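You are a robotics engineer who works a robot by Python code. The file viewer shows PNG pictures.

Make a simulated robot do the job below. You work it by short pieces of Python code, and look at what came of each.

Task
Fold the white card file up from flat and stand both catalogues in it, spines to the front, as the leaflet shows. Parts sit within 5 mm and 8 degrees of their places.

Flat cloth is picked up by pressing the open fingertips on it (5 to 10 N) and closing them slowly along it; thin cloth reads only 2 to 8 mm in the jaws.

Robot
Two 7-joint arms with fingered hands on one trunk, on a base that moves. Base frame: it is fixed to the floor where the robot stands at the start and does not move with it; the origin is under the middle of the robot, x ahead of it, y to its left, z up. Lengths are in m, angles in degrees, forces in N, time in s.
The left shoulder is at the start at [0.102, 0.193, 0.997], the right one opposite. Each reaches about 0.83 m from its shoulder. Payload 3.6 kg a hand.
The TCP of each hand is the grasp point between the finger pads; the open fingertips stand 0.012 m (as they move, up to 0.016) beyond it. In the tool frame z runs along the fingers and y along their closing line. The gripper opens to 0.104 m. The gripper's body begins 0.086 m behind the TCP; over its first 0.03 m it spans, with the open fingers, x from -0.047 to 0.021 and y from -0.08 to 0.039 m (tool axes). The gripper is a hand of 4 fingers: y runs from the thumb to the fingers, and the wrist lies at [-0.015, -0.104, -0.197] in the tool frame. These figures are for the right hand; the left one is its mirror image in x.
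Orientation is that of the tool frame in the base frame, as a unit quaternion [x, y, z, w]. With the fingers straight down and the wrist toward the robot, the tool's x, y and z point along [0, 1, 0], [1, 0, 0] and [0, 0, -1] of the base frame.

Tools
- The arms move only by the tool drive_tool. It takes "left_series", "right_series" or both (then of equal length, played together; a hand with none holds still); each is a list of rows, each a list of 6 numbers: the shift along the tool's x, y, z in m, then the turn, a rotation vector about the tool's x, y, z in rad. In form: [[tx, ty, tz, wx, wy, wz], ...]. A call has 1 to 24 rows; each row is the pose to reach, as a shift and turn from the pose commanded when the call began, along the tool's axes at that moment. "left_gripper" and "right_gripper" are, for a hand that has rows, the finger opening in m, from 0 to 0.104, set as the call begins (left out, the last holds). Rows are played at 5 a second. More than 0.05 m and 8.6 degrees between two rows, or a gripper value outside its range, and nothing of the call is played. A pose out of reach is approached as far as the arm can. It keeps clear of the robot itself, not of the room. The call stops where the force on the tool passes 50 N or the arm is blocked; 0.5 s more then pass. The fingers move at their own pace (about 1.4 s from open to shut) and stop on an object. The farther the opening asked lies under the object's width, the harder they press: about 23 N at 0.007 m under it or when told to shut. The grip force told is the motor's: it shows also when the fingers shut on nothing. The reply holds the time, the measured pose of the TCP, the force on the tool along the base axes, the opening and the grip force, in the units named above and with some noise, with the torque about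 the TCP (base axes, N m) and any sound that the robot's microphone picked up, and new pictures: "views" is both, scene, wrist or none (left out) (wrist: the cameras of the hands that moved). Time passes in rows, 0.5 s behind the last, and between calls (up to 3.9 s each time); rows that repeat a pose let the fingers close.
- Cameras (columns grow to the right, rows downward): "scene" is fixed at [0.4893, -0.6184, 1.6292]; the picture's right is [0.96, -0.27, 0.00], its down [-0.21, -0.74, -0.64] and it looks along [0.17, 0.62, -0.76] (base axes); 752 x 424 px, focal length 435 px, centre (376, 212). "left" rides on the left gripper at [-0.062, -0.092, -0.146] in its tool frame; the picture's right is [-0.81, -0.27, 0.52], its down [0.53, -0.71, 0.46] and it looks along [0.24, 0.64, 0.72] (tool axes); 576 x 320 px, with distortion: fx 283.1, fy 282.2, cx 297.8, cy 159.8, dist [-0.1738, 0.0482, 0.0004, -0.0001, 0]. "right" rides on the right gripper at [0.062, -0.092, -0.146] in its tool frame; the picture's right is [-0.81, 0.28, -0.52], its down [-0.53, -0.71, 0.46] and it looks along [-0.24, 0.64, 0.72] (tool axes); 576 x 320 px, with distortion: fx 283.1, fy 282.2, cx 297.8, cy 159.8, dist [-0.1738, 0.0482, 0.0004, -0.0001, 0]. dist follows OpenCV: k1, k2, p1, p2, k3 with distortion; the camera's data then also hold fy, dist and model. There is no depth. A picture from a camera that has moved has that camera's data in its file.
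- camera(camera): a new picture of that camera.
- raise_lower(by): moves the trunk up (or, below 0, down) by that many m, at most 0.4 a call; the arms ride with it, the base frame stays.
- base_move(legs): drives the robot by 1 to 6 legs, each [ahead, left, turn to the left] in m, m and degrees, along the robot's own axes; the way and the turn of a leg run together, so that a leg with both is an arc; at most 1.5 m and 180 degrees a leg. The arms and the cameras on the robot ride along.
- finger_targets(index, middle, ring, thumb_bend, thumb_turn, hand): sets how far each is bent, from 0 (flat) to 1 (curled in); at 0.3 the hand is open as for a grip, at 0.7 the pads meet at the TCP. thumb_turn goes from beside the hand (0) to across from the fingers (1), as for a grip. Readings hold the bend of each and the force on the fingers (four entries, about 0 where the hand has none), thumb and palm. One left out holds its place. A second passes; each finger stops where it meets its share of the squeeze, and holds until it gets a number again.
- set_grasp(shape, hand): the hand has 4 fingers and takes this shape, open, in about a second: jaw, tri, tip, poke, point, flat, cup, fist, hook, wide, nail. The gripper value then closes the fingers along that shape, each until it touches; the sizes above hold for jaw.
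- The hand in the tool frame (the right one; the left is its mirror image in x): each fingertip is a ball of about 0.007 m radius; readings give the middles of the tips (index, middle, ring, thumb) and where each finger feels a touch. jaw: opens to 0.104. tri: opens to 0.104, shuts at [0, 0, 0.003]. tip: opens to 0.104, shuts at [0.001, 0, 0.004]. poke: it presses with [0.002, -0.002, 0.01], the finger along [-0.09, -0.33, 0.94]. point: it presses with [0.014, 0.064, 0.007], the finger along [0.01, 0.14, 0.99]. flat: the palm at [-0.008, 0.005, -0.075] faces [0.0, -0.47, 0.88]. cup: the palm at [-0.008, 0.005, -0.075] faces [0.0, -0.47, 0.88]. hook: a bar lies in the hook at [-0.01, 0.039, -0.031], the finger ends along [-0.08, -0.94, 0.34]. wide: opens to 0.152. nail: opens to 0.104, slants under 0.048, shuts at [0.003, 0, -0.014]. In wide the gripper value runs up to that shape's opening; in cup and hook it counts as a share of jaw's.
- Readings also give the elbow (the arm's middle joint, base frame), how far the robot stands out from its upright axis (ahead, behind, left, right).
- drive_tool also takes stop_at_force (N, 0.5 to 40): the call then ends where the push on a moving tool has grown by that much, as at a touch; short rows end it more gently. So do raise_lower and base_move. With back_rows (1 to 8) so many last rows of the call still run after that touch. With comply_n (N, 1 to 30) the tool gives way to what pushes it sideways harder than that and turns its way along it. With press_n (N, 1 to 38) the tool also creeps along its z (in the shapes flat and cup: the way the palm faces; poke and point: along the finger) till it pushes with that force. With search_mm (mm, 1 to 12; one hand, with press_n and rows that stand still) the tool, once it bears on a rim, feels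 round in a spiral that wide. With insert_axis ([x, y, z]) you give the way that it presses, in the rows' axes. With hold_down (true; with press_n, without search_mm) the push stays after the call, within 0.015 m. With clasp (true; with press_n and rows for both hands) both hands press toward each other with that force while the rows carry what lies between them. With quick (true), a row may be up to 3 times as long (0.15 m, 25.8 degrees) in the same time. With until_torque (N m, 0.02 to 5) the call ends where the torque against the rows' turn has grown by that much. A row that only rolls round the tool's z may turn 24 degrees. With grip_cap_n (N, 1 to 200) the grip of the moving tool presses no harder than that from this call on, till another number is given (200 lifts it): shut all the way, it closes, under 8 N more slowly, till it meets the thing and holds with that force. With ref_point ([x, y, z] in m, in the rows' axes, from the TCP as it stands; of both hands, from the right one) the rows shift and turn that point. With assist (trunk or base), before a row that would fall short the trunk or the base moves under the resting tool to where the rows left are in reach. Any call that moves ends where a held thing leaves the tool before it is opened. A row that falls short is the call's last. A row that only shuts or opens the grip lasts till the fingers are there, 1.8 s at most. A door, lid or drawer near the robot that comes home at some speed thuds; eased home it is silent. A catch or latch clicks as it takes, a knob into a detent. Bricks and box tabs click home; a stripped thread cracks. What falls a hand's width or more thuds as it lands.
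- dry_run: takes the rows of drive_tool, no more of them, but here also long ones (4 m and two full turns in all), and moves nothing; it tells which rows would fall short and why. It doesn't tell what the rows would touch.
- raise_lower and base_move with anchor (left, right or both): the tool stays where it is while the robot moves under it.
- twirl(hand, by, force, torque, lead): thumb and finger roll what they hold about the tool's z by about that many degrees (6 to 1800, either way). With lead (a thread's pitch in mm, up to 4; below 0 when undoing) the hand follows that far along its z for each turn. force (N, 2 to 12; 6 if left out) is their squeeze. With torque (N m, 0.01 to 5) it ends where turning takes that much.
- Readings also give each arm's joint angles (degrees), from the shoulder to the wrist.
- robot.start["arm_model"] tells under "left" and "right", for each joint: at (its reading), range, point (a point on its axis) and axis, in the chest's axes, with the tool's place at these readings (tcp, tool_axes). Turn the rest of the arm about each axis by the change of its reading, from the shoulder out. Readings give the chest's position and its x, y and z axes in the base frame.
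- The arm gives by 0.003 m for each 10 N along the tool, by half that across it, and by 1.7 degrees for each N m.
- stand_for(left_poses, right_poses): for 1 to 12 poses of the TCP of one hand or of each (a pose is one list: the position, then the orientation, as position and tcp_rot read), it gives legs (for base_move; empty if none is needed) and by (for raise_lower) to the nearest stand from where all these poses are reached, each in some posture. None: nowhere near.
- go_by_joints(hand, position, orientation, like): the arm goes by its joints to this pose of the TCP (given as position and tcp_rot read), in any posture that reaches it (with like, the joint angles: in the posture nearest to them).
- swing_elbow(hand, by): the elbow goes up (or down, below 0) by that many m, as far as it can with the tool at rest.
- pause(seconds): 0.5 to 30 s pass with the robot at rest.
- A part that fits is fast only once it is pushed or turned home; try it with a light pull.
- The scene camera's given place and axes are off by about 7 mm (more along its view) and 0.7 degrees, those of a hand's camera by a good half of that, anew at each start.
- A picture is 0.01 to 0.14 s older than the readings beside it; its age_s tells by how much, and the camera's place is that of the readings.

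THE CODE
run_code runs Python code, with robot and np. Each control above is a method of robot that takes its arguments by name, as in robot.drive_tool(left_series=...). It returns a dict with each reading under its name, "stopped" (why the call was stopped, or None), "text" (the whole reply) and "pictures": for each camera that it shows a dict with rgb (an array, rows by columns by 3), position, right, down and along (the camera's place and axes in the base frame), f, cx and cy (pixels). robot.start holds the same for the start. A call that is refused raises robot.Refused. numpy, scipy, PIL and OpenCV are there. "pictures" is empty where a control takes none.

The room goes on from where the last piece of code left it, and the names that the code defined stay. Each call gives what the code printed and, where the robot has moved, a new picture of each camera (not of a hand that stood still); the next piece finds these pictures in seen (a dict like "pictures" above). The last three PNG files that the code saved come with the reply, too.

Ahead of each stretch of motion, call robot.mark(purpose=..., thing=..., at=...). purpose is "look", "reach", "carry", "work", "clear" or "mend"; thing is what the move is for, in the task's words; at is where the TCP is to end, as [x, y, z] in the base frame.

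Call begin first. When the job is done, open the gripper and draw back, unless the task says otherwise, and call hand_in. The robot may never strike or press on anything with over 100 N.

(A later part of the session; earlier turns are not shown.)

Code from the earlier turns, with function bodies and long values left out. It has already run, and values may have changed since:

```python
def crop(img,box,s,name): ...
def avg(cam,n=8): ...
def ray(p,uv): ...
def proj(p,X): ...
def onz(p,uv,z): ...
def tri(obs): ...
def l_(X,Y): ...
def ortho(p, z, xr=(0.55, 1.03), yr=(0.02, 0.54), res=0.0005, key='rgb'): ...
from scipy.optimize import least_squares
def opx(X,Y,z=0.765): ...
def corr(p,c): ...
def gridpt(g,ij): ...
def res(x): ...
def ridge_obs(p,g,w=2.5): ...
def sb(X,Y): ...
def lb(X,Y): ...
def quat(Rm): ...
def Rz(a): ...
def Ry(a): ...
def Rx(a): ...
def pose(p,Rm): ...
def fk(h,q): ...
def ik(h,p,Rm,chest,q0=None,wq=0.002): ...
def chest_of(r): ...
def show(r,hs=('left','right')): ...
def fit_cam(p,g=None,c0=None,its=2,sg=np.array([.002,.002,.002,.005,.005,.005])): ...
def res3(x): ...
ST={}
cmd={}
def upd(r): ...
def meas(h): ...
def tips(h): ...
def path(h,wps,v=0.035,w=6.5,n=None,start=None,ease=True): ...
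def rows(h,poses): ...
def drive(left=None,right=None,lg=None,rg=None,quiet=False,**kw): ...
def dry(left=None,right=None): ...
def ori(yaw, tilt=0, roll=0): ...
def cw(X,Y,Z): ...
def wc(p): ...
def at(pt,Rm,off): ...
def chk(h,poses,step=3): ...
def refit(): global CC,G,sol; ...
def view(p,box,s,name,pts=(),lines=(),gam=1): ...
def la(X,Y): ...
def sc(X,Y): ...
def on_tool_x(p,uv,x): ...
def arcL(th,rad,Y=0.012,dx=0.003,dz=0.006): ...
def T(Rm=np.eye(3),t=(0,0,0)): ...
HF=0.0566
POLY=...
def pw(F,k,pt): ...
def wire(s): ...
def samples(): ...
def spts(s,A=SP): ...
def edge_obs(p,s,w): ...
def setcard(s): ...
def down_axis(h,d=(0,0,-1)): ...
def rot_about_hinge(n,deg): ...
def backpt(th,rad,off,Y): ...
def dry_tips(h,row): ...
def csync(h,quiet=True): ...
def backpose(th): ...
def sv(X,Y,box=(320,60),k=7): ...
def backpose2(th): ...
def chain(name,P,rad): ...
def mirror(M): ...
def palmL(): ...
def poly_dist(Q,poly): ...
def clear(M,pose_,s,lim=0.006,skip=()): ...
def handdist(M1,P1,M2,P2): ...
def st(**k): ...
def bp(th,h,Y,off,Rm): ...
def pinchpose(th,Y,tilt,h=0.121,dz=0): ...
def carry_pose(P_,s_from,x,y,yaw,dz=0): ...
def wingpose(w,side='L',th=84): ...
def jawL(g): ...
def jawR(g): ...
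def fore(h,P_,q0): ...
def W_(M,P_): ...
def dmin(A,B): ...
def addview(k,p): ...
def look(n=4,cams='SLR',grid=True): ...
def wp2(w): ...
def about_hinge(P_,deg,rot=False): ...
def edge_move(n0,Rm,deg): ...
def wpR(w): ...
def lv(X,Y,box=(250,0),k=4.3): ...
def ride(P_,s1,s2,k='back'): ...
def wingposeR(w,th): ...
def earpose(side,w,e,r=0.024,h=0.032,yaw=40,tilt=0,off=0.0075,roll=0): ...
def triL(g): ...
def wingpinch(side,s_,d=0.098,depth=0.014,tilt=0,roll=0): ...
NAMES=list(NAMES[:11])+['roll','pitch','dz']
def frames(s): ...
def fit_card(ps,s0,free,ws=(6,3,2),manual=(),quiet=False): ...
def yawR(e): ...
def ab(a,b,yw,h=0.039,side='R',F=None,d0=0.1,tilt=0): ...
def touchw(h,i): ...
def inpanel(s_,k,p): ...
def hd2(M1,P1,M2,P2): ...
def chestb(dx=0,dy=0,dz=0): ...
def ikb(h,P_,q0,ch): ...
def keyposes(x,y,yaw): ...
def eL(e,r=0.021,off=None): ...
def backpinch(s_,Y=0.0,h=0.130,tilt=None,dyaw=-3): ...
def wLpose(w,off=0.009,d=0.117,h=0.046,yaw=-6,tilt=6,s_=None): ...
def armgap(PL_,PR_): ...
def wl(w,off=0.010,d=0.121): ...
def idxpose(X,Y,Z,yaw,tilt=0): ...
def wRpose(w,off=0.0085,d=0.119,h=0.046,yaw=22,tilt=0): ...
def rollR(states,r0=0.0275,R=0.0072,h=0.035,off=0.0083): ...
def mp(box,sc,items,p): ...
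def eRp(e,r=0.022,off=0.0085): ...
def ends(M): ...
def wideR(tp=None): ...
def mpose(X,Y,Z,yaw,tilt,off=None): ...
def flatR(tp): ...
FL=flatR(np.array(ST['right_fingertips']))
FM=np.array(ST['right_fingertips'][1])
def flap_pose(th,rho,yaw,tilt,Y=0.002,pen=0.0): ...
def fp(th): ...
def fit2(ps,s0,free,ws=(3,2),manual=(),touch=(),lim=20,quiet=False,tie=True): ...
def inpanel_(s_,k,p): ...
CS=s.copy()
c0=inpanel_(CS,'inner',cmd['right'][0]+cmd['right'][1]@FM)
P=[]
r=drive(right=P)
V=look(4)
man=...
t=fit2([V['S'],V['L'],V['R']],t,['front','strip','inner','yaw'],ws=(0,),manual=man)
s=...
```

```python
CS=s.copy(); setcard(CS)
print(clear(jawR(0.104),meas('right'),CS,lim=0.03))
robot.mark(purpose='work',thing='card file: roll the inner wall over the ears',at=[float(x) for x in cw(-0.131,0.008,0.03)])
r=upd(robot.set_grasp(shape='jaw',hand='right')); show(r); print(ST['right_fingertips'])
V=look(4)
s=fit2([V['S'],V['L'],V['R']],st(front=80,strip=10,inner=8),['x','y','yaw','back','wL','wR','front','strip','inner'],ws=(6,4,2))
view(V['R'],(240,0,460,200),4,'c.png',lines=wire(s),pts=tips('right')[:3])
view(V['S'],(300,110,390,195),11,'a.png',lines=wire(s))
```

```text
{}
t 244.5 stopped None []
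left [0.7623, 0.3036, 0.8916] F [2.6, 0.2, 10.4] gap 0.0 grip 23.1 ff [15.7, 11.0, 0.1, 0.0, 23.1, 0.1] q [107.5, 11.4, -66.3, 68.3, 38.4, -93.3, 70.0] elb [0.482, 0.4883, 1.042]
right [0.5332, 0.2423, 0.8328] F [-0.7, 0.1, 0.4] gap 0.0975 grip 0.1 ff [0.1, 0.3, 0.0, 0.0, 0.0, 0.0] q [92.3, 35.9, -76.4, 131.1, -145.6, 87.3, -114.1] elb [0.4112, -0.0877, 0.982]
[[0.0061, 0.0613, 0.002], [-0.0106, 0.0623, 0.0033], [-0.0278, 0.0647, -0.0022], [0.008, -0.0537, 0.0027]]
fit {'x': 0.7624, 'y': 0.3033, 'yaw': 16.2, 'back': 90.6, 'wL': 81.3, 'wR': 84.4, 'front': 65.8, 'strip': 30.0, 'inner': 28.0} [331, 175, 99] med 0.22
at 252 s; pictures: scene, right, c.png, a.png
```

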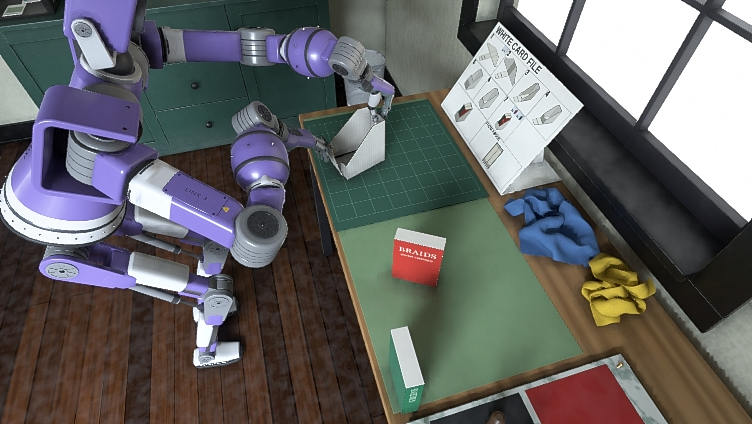

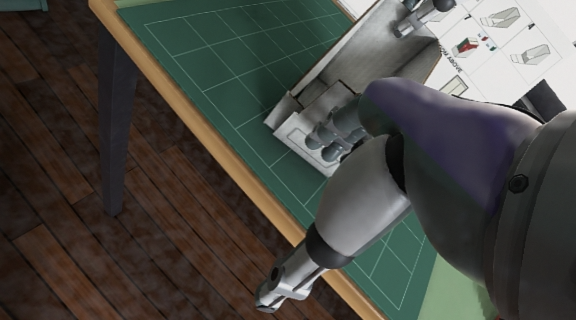

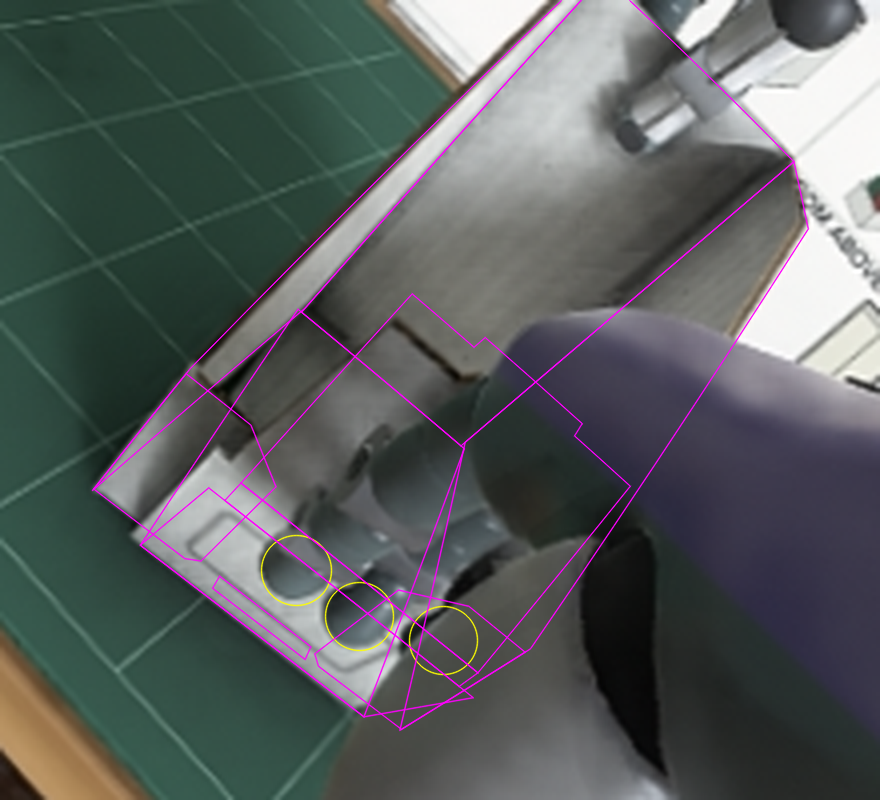

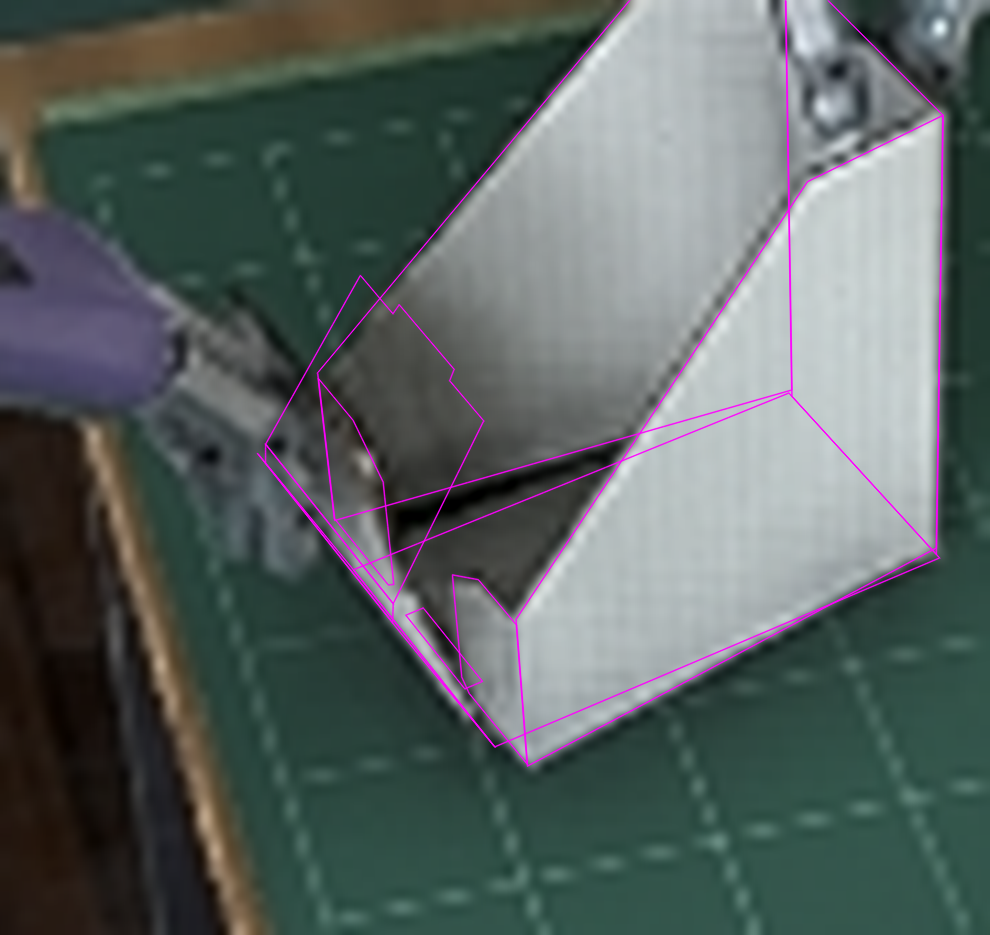

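```python
man=mp((240,0),4,[('front',(-HF,0.0384,-0.001),(217,447)),('front',(0,0.0384,-0.001),(131,536)),('inner',(-0.0526,0.0315,0),(393,320)),('inner',(-0.0526,0.0145,0),(465,381))],V['R'])+mp((300,110),11,[('inner',(-0.0526,0.0315,0),(232,290))],V['S'])
t=s.copy(); t[8:11]=(70,3,3); t[2]=15.8
t=fit2([V['S'],V['L'],V['R']],t,['front','strip','inner'],ws=(0,),manual=man)
s=fit2([V['S'],V['L'],V['R']],t,['x','y','yaw','back','wL','wR','front','strip','inner','pitch'],ws=(2,1.5),manual=man,lim=10)
CS=s.copy(); CS[12]=0; setcard(CS)
view(V['R'],(240,0,460,200),4,'c.png',lines=wire(s),pts=tips('right')[:3])
GO=0.056; JM=jawR(GO); JT=np.array([-0.011,GO/2+0.007,0.004])
JW=np.array([m[1] for m in JM]); JR=np.array([m[2] for m in JM])
def roll_pose(front,phi,r,yaw,tilt,Y=-0.003,pen=0.0):
    t=st(front=front,strip=phi*0.52,inner=phi*0.48); F=frames(t)
    def mk(o): return at(pw(F,'inner',(-r,Y,-o)),ori(CS[2]+yaw,tilt),JT)
    def g(o):
        p,Rm=mk(o); Wp=p+JW@Rm.T
        return (poly_dist((Wp-F['inner'][:3,3])@F['inner'][:3,:3],POLY['inner'])-JR-0.001).min()+pen
    o=0.045
    while g(o)>0 and o>0.004: o-=0.0005
    return mk(o),o,t
print('now tip',np.round(wc(meas('right')[0]+meas('right')[1]@JT),4))
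KP=[(72,4,0.026,6,-2),(80,10,0.030,6,-4),(88,20,0.034,6,-6),(89,32,0.036,6,-8),(89,45,0.037,6,-9),(89,58,0.037,6,-10),(89,71,0.037,6,-10),(89,84,0.037,6,-10),(89,97,0.037,6,-10),(89,110,0.037,5,-9),(89,122,0.037,5,-8),(89,134,0.037,4,-7),(89,145,0.037,3,-6)]
RP=[]
for k in KP:
    p,o,t=roll_pose(*k); RP.append(p)
    print(k[:2],round(o,4),'tip',np.round(wc(p[0]+p[1]@JT),4),'tcp',np.round(wc(p[0]),4),clear(JM,p,t,lim=0.008,skip=('inner',)),armgap(meas('left'),p),hd2(JM,p,triL(0.003),meas('left'))[0])
chk('right',RP,3)
```

```text
fit {'front': 75.8, 'strip': -17.0, 'inner': 23.0} [0, 0, 0] med 2.71
fit {'x': 0.7629, 'y': 0.3034, 'yaw': 15.8, 'back': 90.4, 'wL': 81.7, 'wR': 84.0, 'front': 72.4, 'strip': -22.2, 'inner': 33.0, 'pitch': -0.4} [333, 167, 96] med 0.19
now tip [-0.2017 -0.0041  0.0644]
(72, 4) 0.037 tip [-0.1958 -0.003   0.0769] tcp [-0.2319  0.0043  0.0796] {} 96 140
(80, 10) 0.02 tip [-0.1647 -0.003   0.0927] tcp [-0.2009  0.0043  0.0943] {} 75 107
(88, 20) 0.0085 tip [-0.133  -0.003   0.0985] tcp [-0.1692  0.0043  0.0988] {} 53 77
(89, 32) 0.008 tip [-0.122  -0.003   0.0983] tcp [-0.1582  0.0043  0.0974] {} 51 67
(89, 45) 0.008 tip [-0.1131 -0.003   0.0953] tcp [-0.1492  0.0043  0.0938] {} 48 60
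(89, 58) 0.0075 tip [-0.1054 -0.003   0.0892] tcp [-0.1415  0.0043  0.0871] {} 49 54
(89, 71) 0.0075 tip [-0.0995 -0.003   0.0821] tcp [-0.1357  0.0043  0.08  ] {} 50 50
(89, 84) 0.008 tip [-0.0954 -0.003   0.0744] tcp [-0.1316  0.0043  0.0723] {} 50 49
(89, 97) 0.0075 tip [-0.0931 -0.003   0.065 ] tcp [-0.1292  0.0043  0.0629] {} 52 52
(89, 110) 0.008 tip [-0.0926 -0.003   0.0564] tcp [-0.1287  0.0049  0.0548] {} 50 56
(89, 122) 0.008 tip [-0.0941 -0.003   0.0481] tcp [-0.1301  0.0049  0.0472] {} 51 61
(89, 134) 0.008 tip [-0.0971 -0.003   0.0403] tcp [-0.133   0.0055  0.04  ] {} 51 68
(89, 145) 0.008 tip [-0.1012 -0.003   0.0338] tcp [-0.1369  0.0061  0.0341] {} 51 75
right 0 [0.539 0.245 0.844] [  93.   36.  -76.  132. -146.   86. -115.] 0.0 elb [ 0.41 -0.09  0.99] wr [0.44 0.19 1.04]
right 3 [0.609 0.265 0.862] [  96.   33.  -74.  120. -148.   79. -119.] 0.0 elb [ 0.43 -0.08  0.99] wr [0.49 0.2  1.04]
right 6 [0.631 0.271 0.844] [  94.   31.  -75.  115. -152.   74. -120.] 0.0 elb [ 0.43 -0.07  0.99] wr [0.51 0.21 1.02]
right 9 [0.638 0.273 0.819] [  92.   30.  -77.  111. -154.   72. -120.] 0.0 elb [ 0.43 -0.06  0.98] wr [0.52 0.21 1.  ]
right 12 [0.629 0.272 0.799] [  91.   29.  -77.  110. -154.   73. -118.] 0.0 elb [ 0.43 -0.06  0.97] wr [0.52 0.22 0.98]
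at 252 s; pictures: c.png
```

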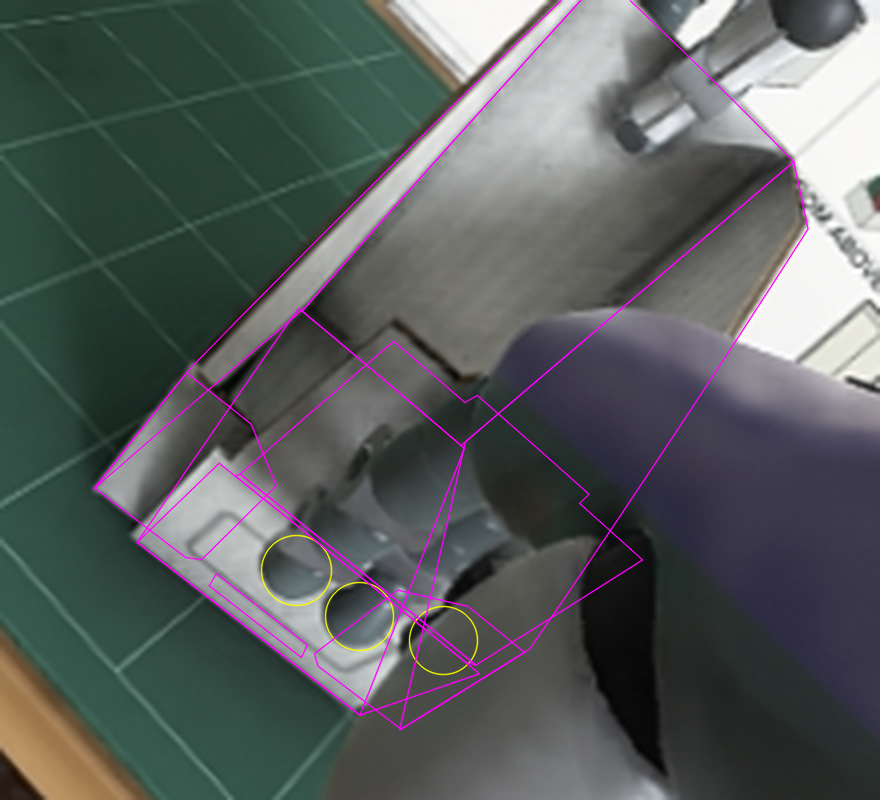

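```python
csync('right')
P=path('right',RP[:11],v=0.0115,w=4); print(len(P))
dry(right=P)
robot.mark(purpose='work',thing='card file: roll the inner wall over the ears',at=[float(x) for x in P[-1][0]])
r=drive(right=P,rg=GO); show(r,['left']); print(ST['right_touch'],ST['right_fingertips'])
print(np.round([wc(p) for p in tips('right')],4))
V=look(4)
s=fit2([V['S'],V['L'],V['R']],st(front=88,strip=62,inner=60),['x','y','yaw','back','wL','wR','front','strip','inner'],ws=(3,2),touch=[('inner',tips('right')[1],-0.008)])
view(V['R'],(170,20,420,240),4,'c.png',lines=wire(s),pts=tips('right'))
view(V['S'],(300,110,390,195),11,'a.png',lines=wire(s))
view(V['S'],(300,110,390,195),11,'b.png')
```

```text
16
every row is in reach
right fingertips at the last pose, as now bent (base frame): [[0.692, 0.302, 0.817], [0.7, 0.287, 0.816], [0.705, 0.272, 0.82], [0.584, 0.255, 0.803]]
t 258.9 stopped None []
right [0.6391, 0.2753, 0.8148] F [-0.4, 0.2, 1.6] gap 0.0568 grip 0.0 ff [0.4, 0.9, 0.0, 0.0, 0.0, 0.0] q [92.6, 28.8, -77.1, 109.7, -153.0, 71.7, -119.9] elb [0.4326, -0.0603, 0.972]
  err mm [2.8 2.5 3.2] deg 0.2
["right joints allow a turn about the tool's z of: [70.0, -40.0]", 'stops so far: 1, the hardest at 50 N']
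t 258.9 stopped None []
left [0.7598, 0.3018, 0.8914] F [3.0, 1.0, 9.7] gap 0.0 grip 22.2 ff [15.1, 9.1, 0.1, 0.0, 21.3, 0.0] q [107.3, 11.5, -66.1, 69.0, 38.3, -93.9, 70.4] elb [0.4825, 0.4906, 1.0416]
[[0.0056, 0.0316, 0.0105], [-0.007, 0.0364, 0.0117], None, None] [[0.0058, 0.0352, 0.0037], [-0.0112, 0.0372, 0.0036], [-0.0267, 0.0356, 0.001], [0.0006, -0.0361, 0.0027]]
[[-0.092   0.0153  0.0516]
 [-0.0886 -0.0015  0.052 ]
 [-0.0892 -0.0171  0.0544]
 [-0.162   0.0042  0.0426]]
fit {'x': 0.7605, 'y': 0.3039, 'yaw': 16.5, 'back': 90.7, 'wL': 81.3, 'wR': 84.5, 'front': 82.7, 'strip': 58.2, 'inner': 58.2} [273, 177, 126] med 0.25
at 259 s; pictures: scene, right, c.png, a.png, b.png
```

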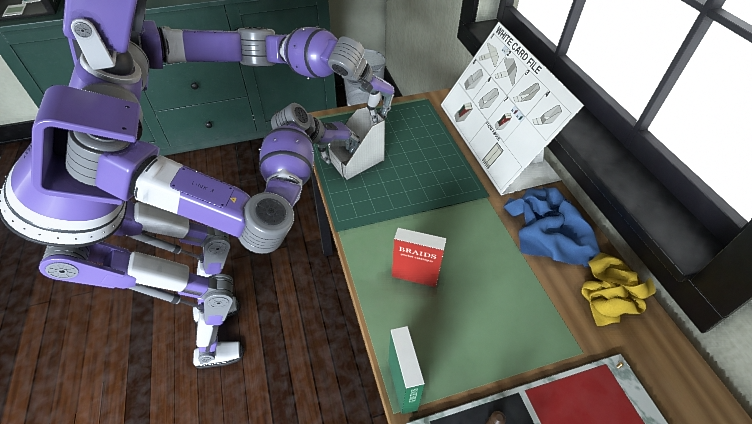

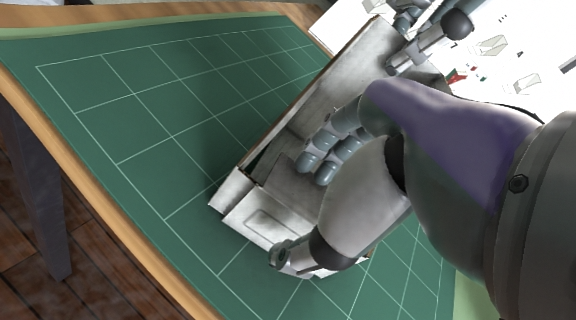

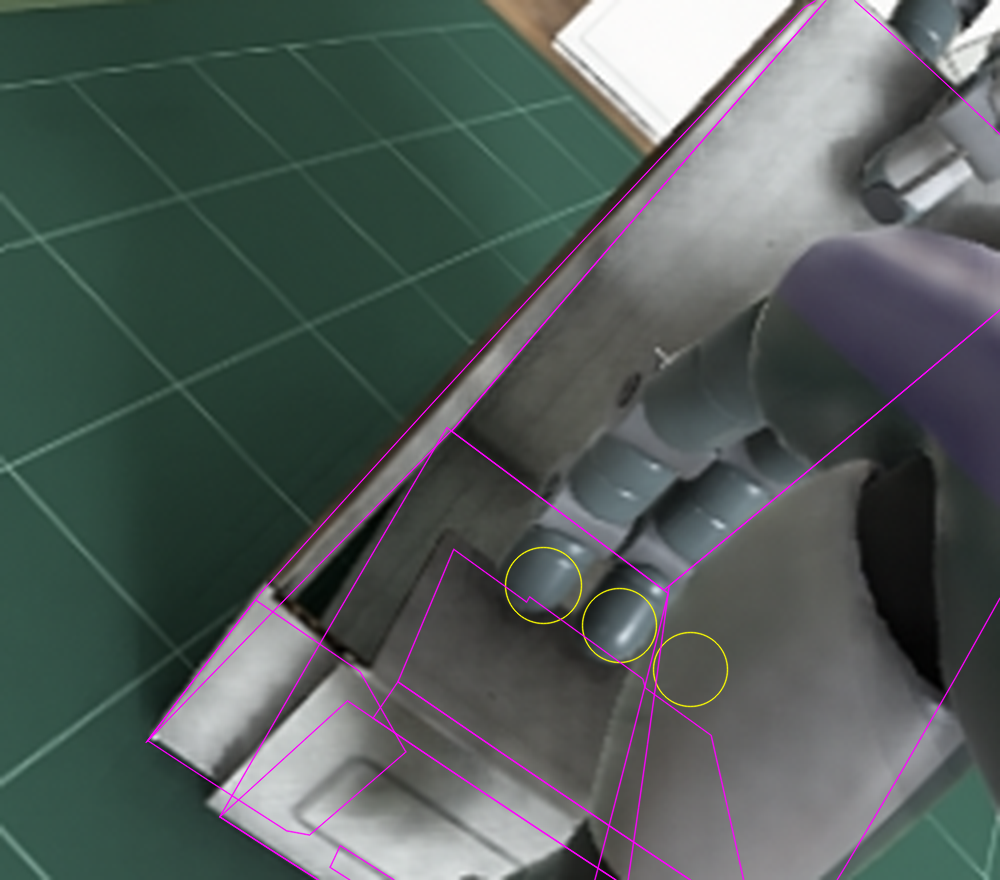

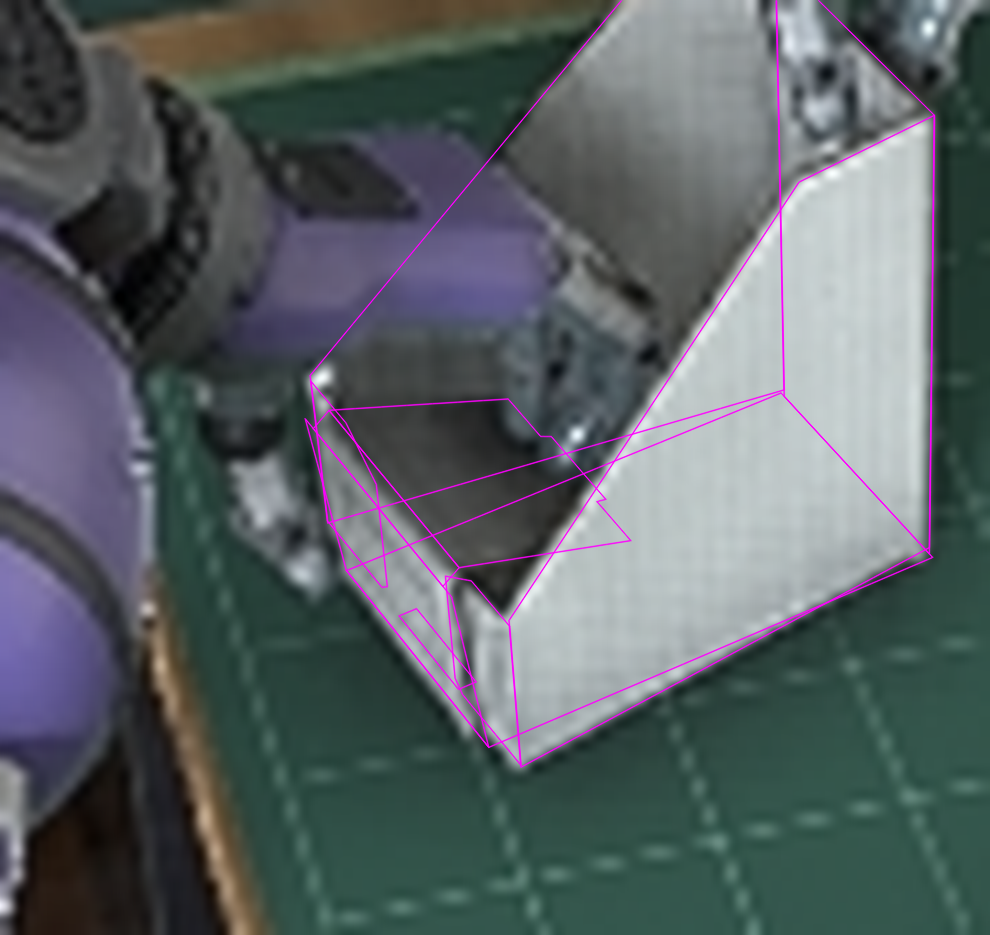

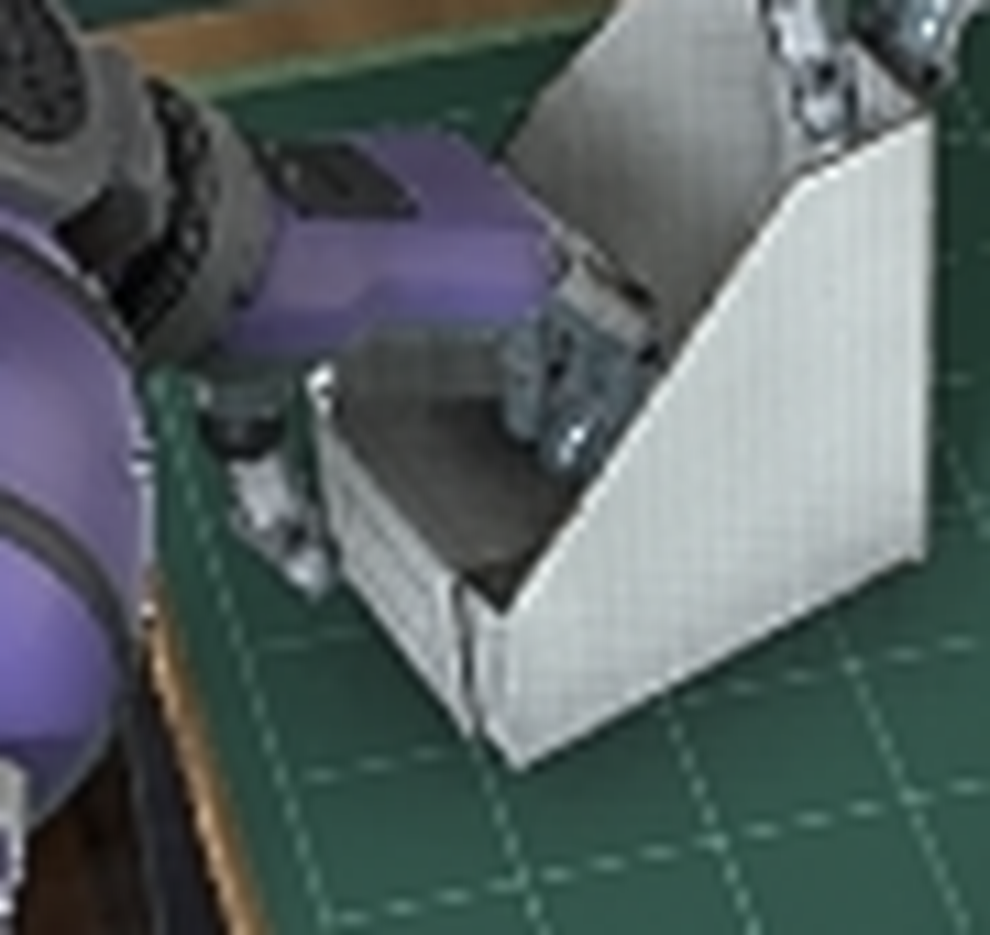

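```python
man=mp((170,20),4,[('front',(-HF,0.0384,-0.001),(343,665)),('front',(0,0.0384,-0.001),(207,802)),('inner',(-0.0526,0.0315,-0.001),(446,533))],V['R'])+mp((300,110),11,[('front',(-HF,-0.0384,0),(455,580)),('front',(0,-0.0384,0),(474,736))],V['S'])
t=s.copy(); t[8:11]=(88,58,54); t[2]=15.8
t=fit2([V['S'],V['L'],V['R']],t,['front','strip','inner','yaw'],ws=(0,),manual=man)
s=fit2([V['S'],V['L'],V['R']],t,['x','y','yaw','back','wL','wR','front','strip','inner'],ws=(2,1.5),manual=man,lim=10)
CS=s.copy(); setcard(CS)
print([inpanel(s,'inner',p) for p in tips('right')[:3]],inpanel(s,'front',tips('right')[3]))
csync('right',quiet=False); print('tcp',np.round(wc(cmd['right'][0]),4),np.round(wc(meas('right')[0]),4))
view(V['R'],(170,20,420,280),4,'c.png',lines=wire(s),pts=tips('right'))
```

```text
fit {'front': 87.4, 'strip': 59.0, 'inner': 56.2, 'yaw': 15.1} [0, 0, 0] med 0.42
fit {'x': 0.7606, 'y': 0.3035, 'yaw': 15.1, 'back': 90.5, 'wL': 82.5, 'wR': 83.5, 'front': 87.6, 'strip': 59.1, 'inner': 55.7} [272, 171, 103] med 0.25
[array([-42. ,  13.5,  -7.3]), array([-45.2,  -3.2,  -9.1]), array([-43.9, -18.8, -11.1])] [-42.8   1.6 -23.7]
right cmd-meas mm [ 0.1  0.6 -3.1] deg [0.12 0.12 0.21]
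tcp [-0.1244  0.0049  0.0472] [-0.1246  0.0044  0.0503]
at 259 s; pictures: scene, c.png
```

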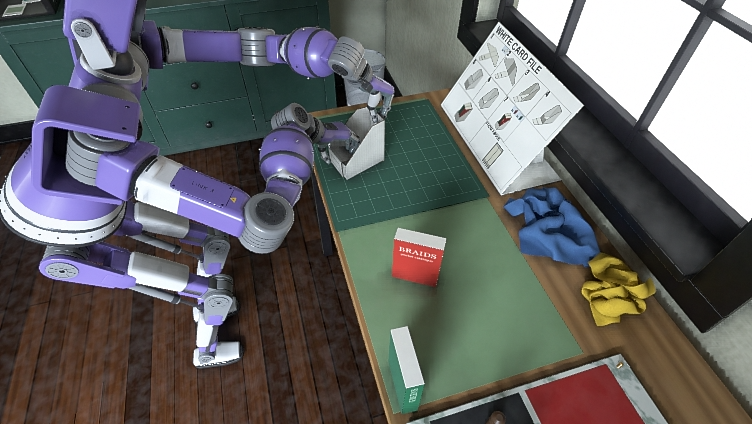

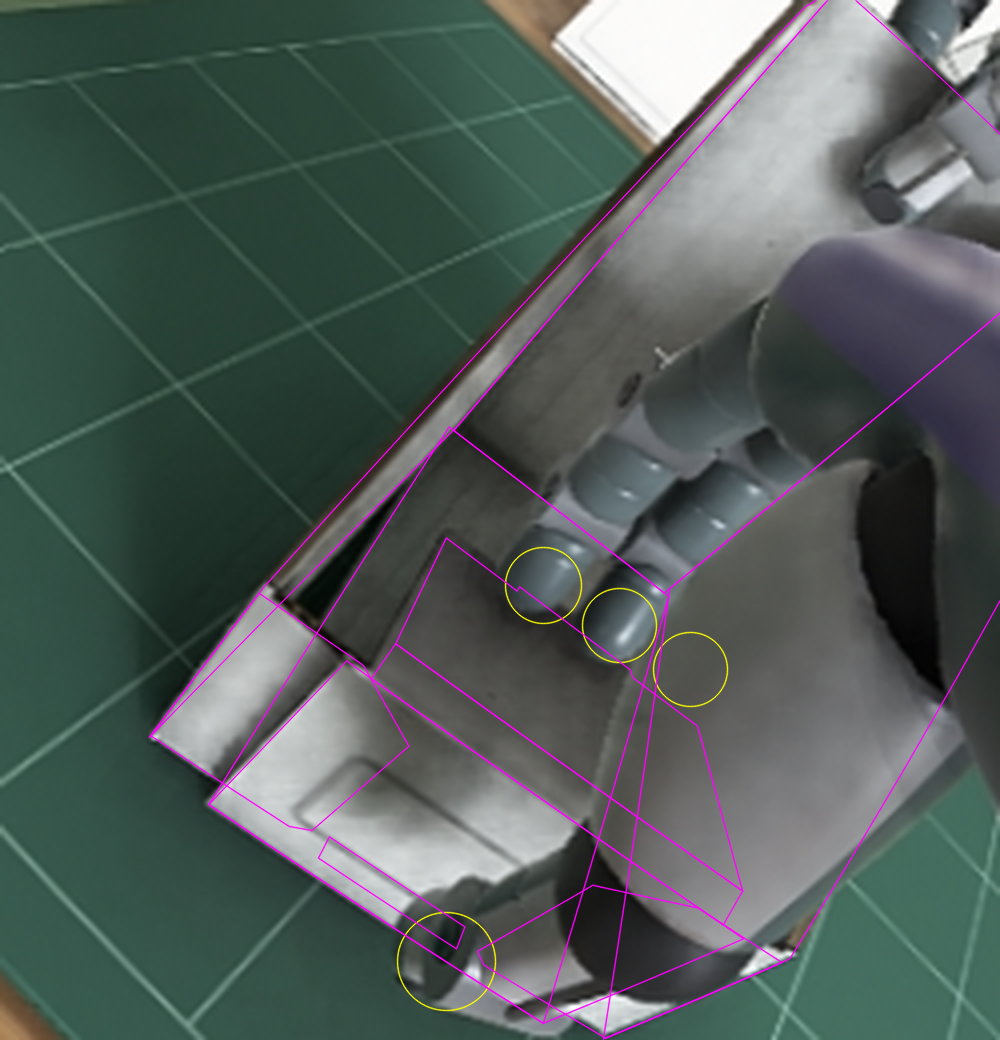

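```python
Pa=(cw(-0.1275,0.0055,0.037),ori(CS[2]+4,-7)); Pb=(cw(-0.1312,0.0062,0.0275),ori(CS[2]+3,-5.5)); Pc=(cw(-0.1316,0.0065,0.022),ori(CS[2]+2,-4))
P=path('right',[Pa,Pb],n=5)
robot.mark(purpose='work',thing='card file: press the inner wall home, tongue into the slot',at=[float(x) for x in Pc[0]])
r=drive(right=P,rg=0.046); print(np.round([wc(p) for p in tips('right')],4))
P=path('right',[Pc],n=3)+[Pc]*4
r=drive(right=P,rg=0.0,grip_cap_n=9); show(r,['left']); print(ST['right_touch'],ST['right_fingertips'])
print(np.round([wc(p) for p in tips('right')],4))
V=look(4)
s=fit2([V['S'],V['L'],V['R']],st(front=90,strip=88,inner=88),['x','y','yaw','back','wL','wR','front'],ws=(3,2))
view(V['R'],(170,20,420,280),4,'c.png',lines=wire(s),pts=tips('right'))
view(V['R'],(170,20,420,280),4,'a.png',gam=0.7)
view(V['S'],(300,110,390,195),11,'b.png')
```

```text
t 260.8 stopped None []
right [0.6336, 0.2752, 0.7928] F [1.2, 0.0, 1.2] gap 0.047 grip 0.0 ff [0.6, 0.9, 0.0, 0.0, 0.0, 0.0] q [91.0, 27.5, -78.1, 108.2, -154.0, 73.3, -117.7] elb [0.4301, -0.0497, 0.9649]
  err mm [ 1.3 -0.2  0.8] deg 0.2
["right joints allow a turn about the tool's z of: [70.0, -40.0]", 'stops so far: 1, the hardest at 50 N']
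[[-0.0976  0.0133  0.0273]
 [-0.098  -0.0037  0.0272]
 [-0.0973 -0.0195  0.0296]
 [-0.1605  0.0046  0.0229]]
t 262.8 stopped None []
right [0.6313, 0.2741, 0.7866] F [-2.1, -1.2, 0.4] gap 0.03 grip 9.1 ff [2.1, 0.4, 0.6, 0.0, 6.4, 0.1] q [91.0, 26.7, -78.2, 106.9, -152.9, 74.1, -117.7] elb [0.4291, -0.0438, 0.964]
  err mm [-0.5 -1.4  0.1] deg 0.2
["right joints allow a turn about the tool's z of: [70.0, -40.0]", 'stops so far: 1, the hardest at 50 N']
t 262.8 stopped None []
left [0.7592, 0.3037, 0.8913] F [3.0, 1.4, 9.6] gap 0.0 grip 23.0 ff [15.4, 9.3, 0.0, 0.1, 21.0, 0.0] q [107.2, 11.6, -66.0, 69.2, 38.2, -94.0, 70.5] elb [0.4806, 0.4868, 1.0427]
[[0.006, 0.0217, 0.0065], [-0.0104, 0.0211, 0.0068], [-0.0263, 0.0187, 0.0031], [-0.0003, -0.0061, 0.0033]] [[0.0063, 0.0272, 0.0043], [-0.0103, 0.0282, 0.0033], [-0.0273, 0.025, -0.0008], [0.0006, -0.012, 0.0019]]
[[-0.1053  0.0126  0.0197]
 [-0.1037 -0.004   0.0208]
 [-0.1066 -0.0211  0.0247]
 [-0.1443  0.0054  0.0194]]
fit {'x': 0.7601, 'y': 0.3035, 'yaw': 15.6, 'back': 90.7, 'wL': 81.9, 'wR': 84.1, 'front': 98.6} [274, 171, 149] med 0.27
at 263 s; pictures: scene, right, c.png, a.png, b.png
```

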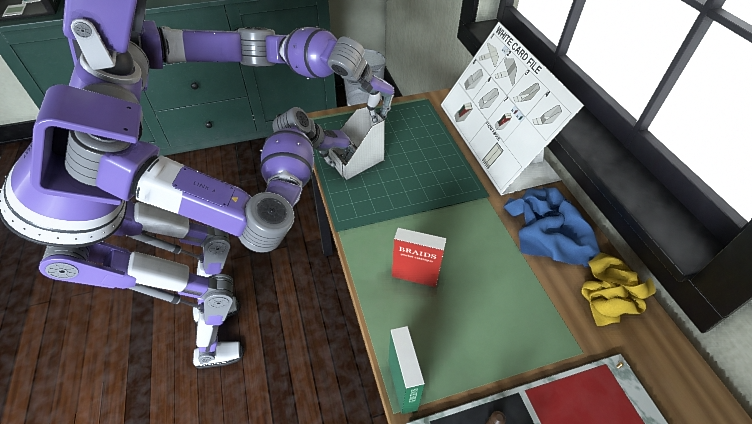

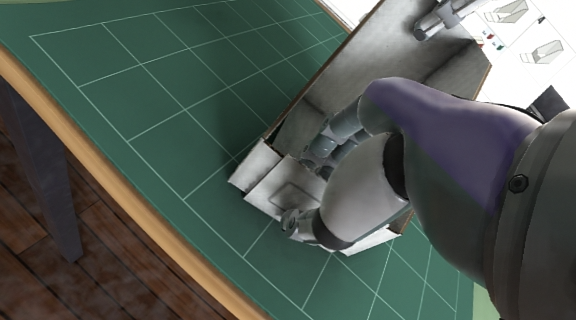

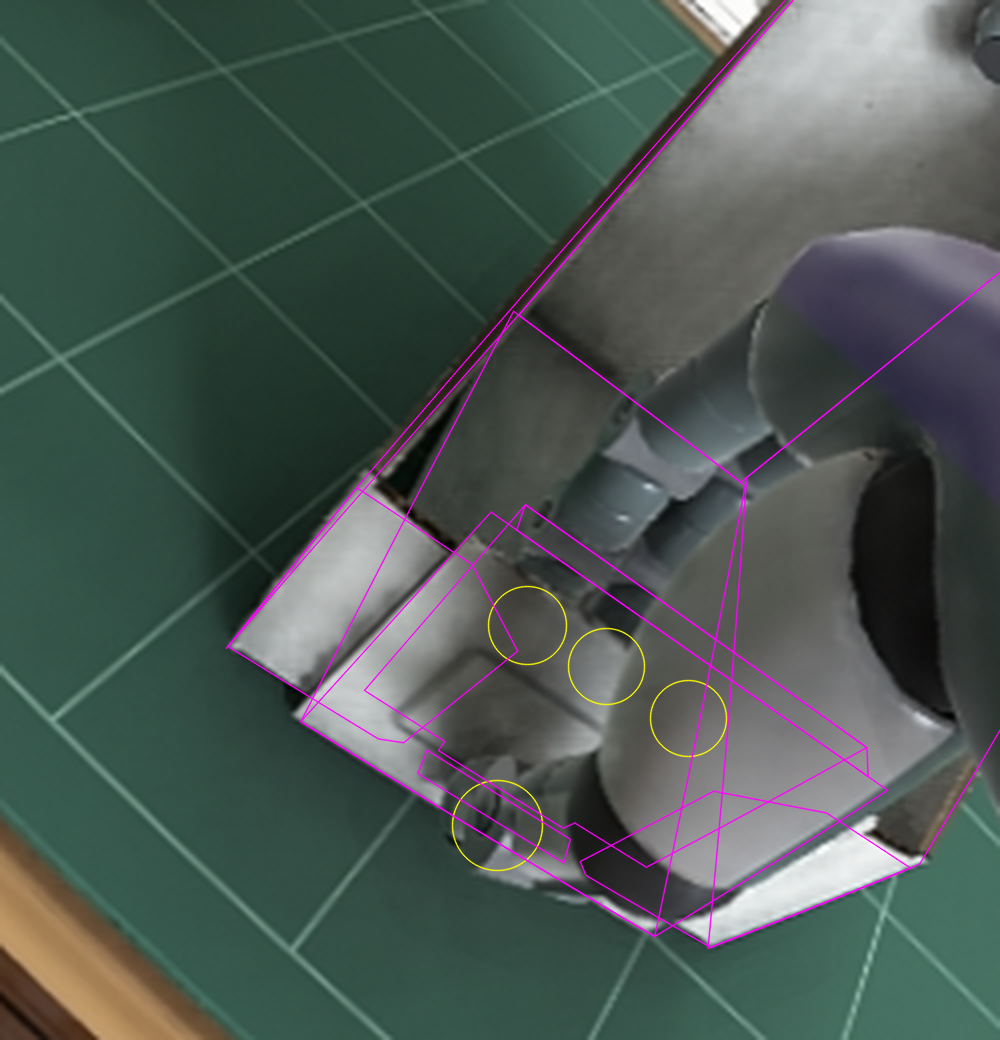

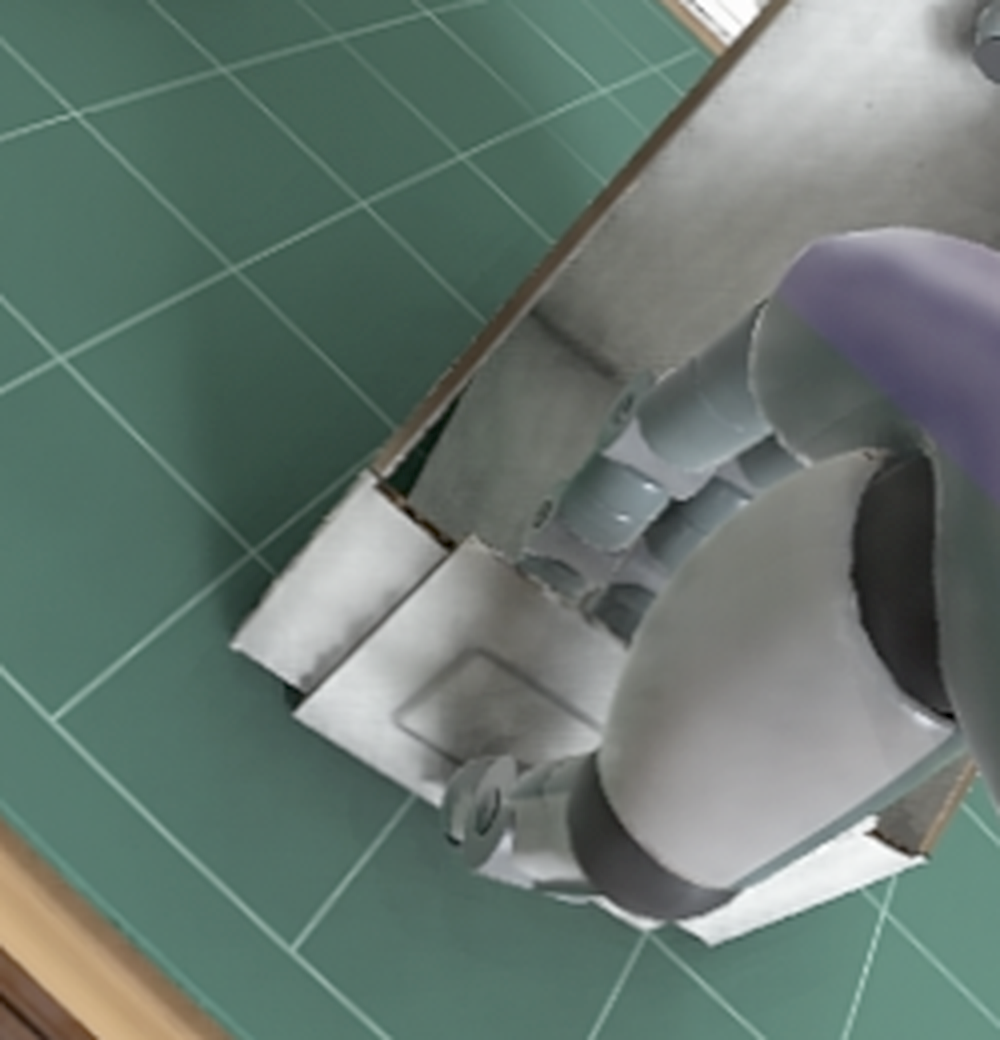

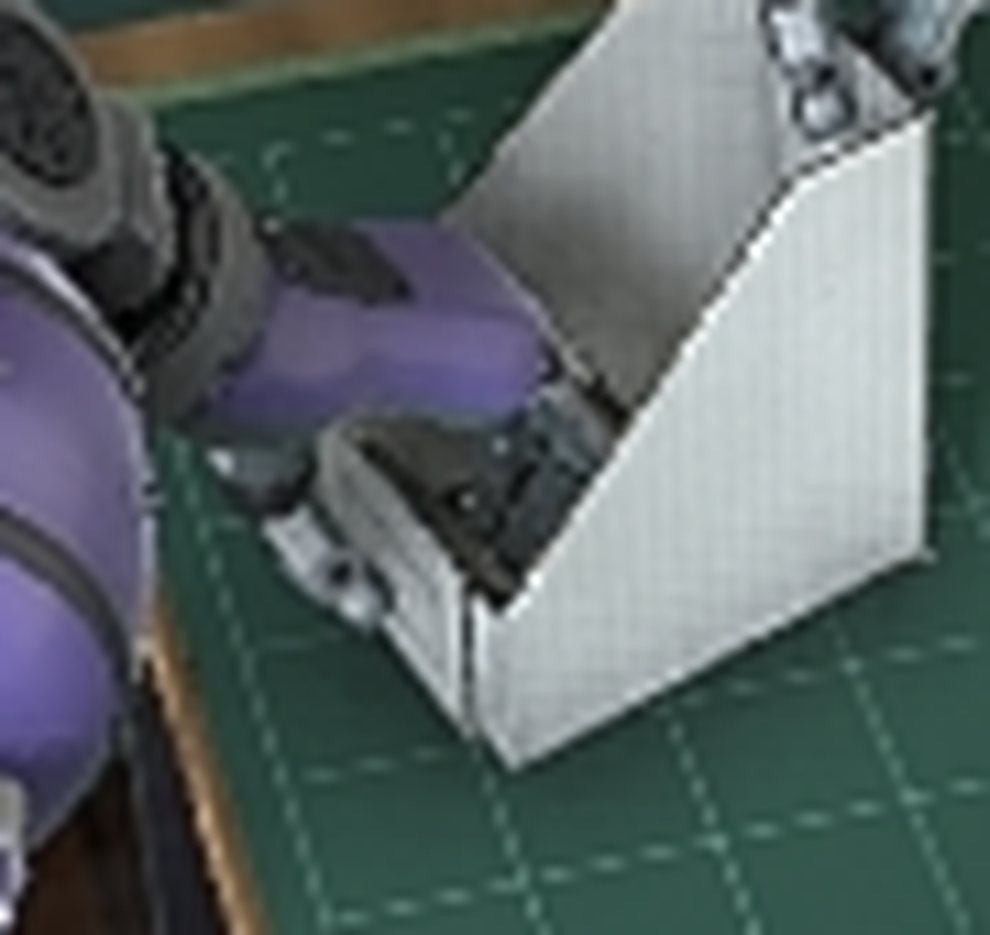

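```python
Pd=(cw(-0.1335,0.0068,0.0215),ori(CS[2]+1,-4))
P=path('right',[Pd],n=3)+[Pd]*3
robot.mark(purpose='work',thing='card file: press the inner wall home, tongue into the slot',at=[float(x) for x in Pd[0]])
r=drive(right=P,rg=0.0,grip_cap_n=17); show(r,['left']); print(ST['right_touch'],ST['right_fingertips'])
print(np.round([wc(p) for p in tips('right')],4))
print(r['text'][:300])
V=look(4)
view(V['R'],(170,20,420,280),4,'a.png',gam=0.7)
view(V['S'],(300,110,390,195),11,'b.png',gam=0.7)
```

```text
t 264.3 stopped None []
right [0.6327, 0.2752, 0.7863] F [0.3, -0.1, 0.0] gap 0.0286 grip 16.6 ff [6.3, 2.8, 2.9, 0.0, 12.4, 0.0] q [90.8, 26.4, -78.2, 107.3, -153.7, 75.2, -116.4] elb [0.4312, -0.0469, 0.9624]
  err mm [ 2.8 -0.1  0.3] deg 0.4
["right joints allow a turn about the tool's z of: [70.0, -40.0]", 'stops so far: 1, the hardest at 50 N']
t 264.3 stopped None []
left [0.7589, 0.3037, 0.8912] F [2.9, -0.2, 10.4] gap 0.0 grip 22.5 ff [14.9, 9.1, 0.1, 0.0, 21.5, 0.0] q [107.1, 11.7, -66.0, 69.5, 38.2, -94.1, 70.5] elb [0.4797, 0.4906, 1.0416]
[[0.0063, 0.0224, 0.0063], [-0.0104, 0.0219, 0.0052], [-0.0282, 0.0201, 0.0018], [-0.0002, -0.0054, 0.0018]] [[0.0063, 0.0272, 0.0043], [-0.0112, 0.0265, 0.0023], [-0.0279, 0.0251, 0.001], [-0.0004, -0.0118, 0.0022]]
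[[-0.1035  0.0128  0.0195]
 [-0.104  -0.0047  0.0215]
 [-0.1051 -0.0214  0.0227]
 [-0.1424  0.0053  0.0188]]
time_s: 264.3
left_position: [0.7589, 0.3037, 0.8912]
left_tcp_rot: [0.551, 0.833, -0.042, -0.027]
left_ft_force: [2.9, -0.2, 10.4]
left_mean force: [2.88, 0.58, 10.01]
left_still pressing with: 3.5
left_ft_torque: [-0.01, -0.02, 0.01]
left_finger_gap: 0.0
left_gripper_force: 22.5
left_shape: tri
le
at 264 s; pictures: scene, a.png, b.png
```

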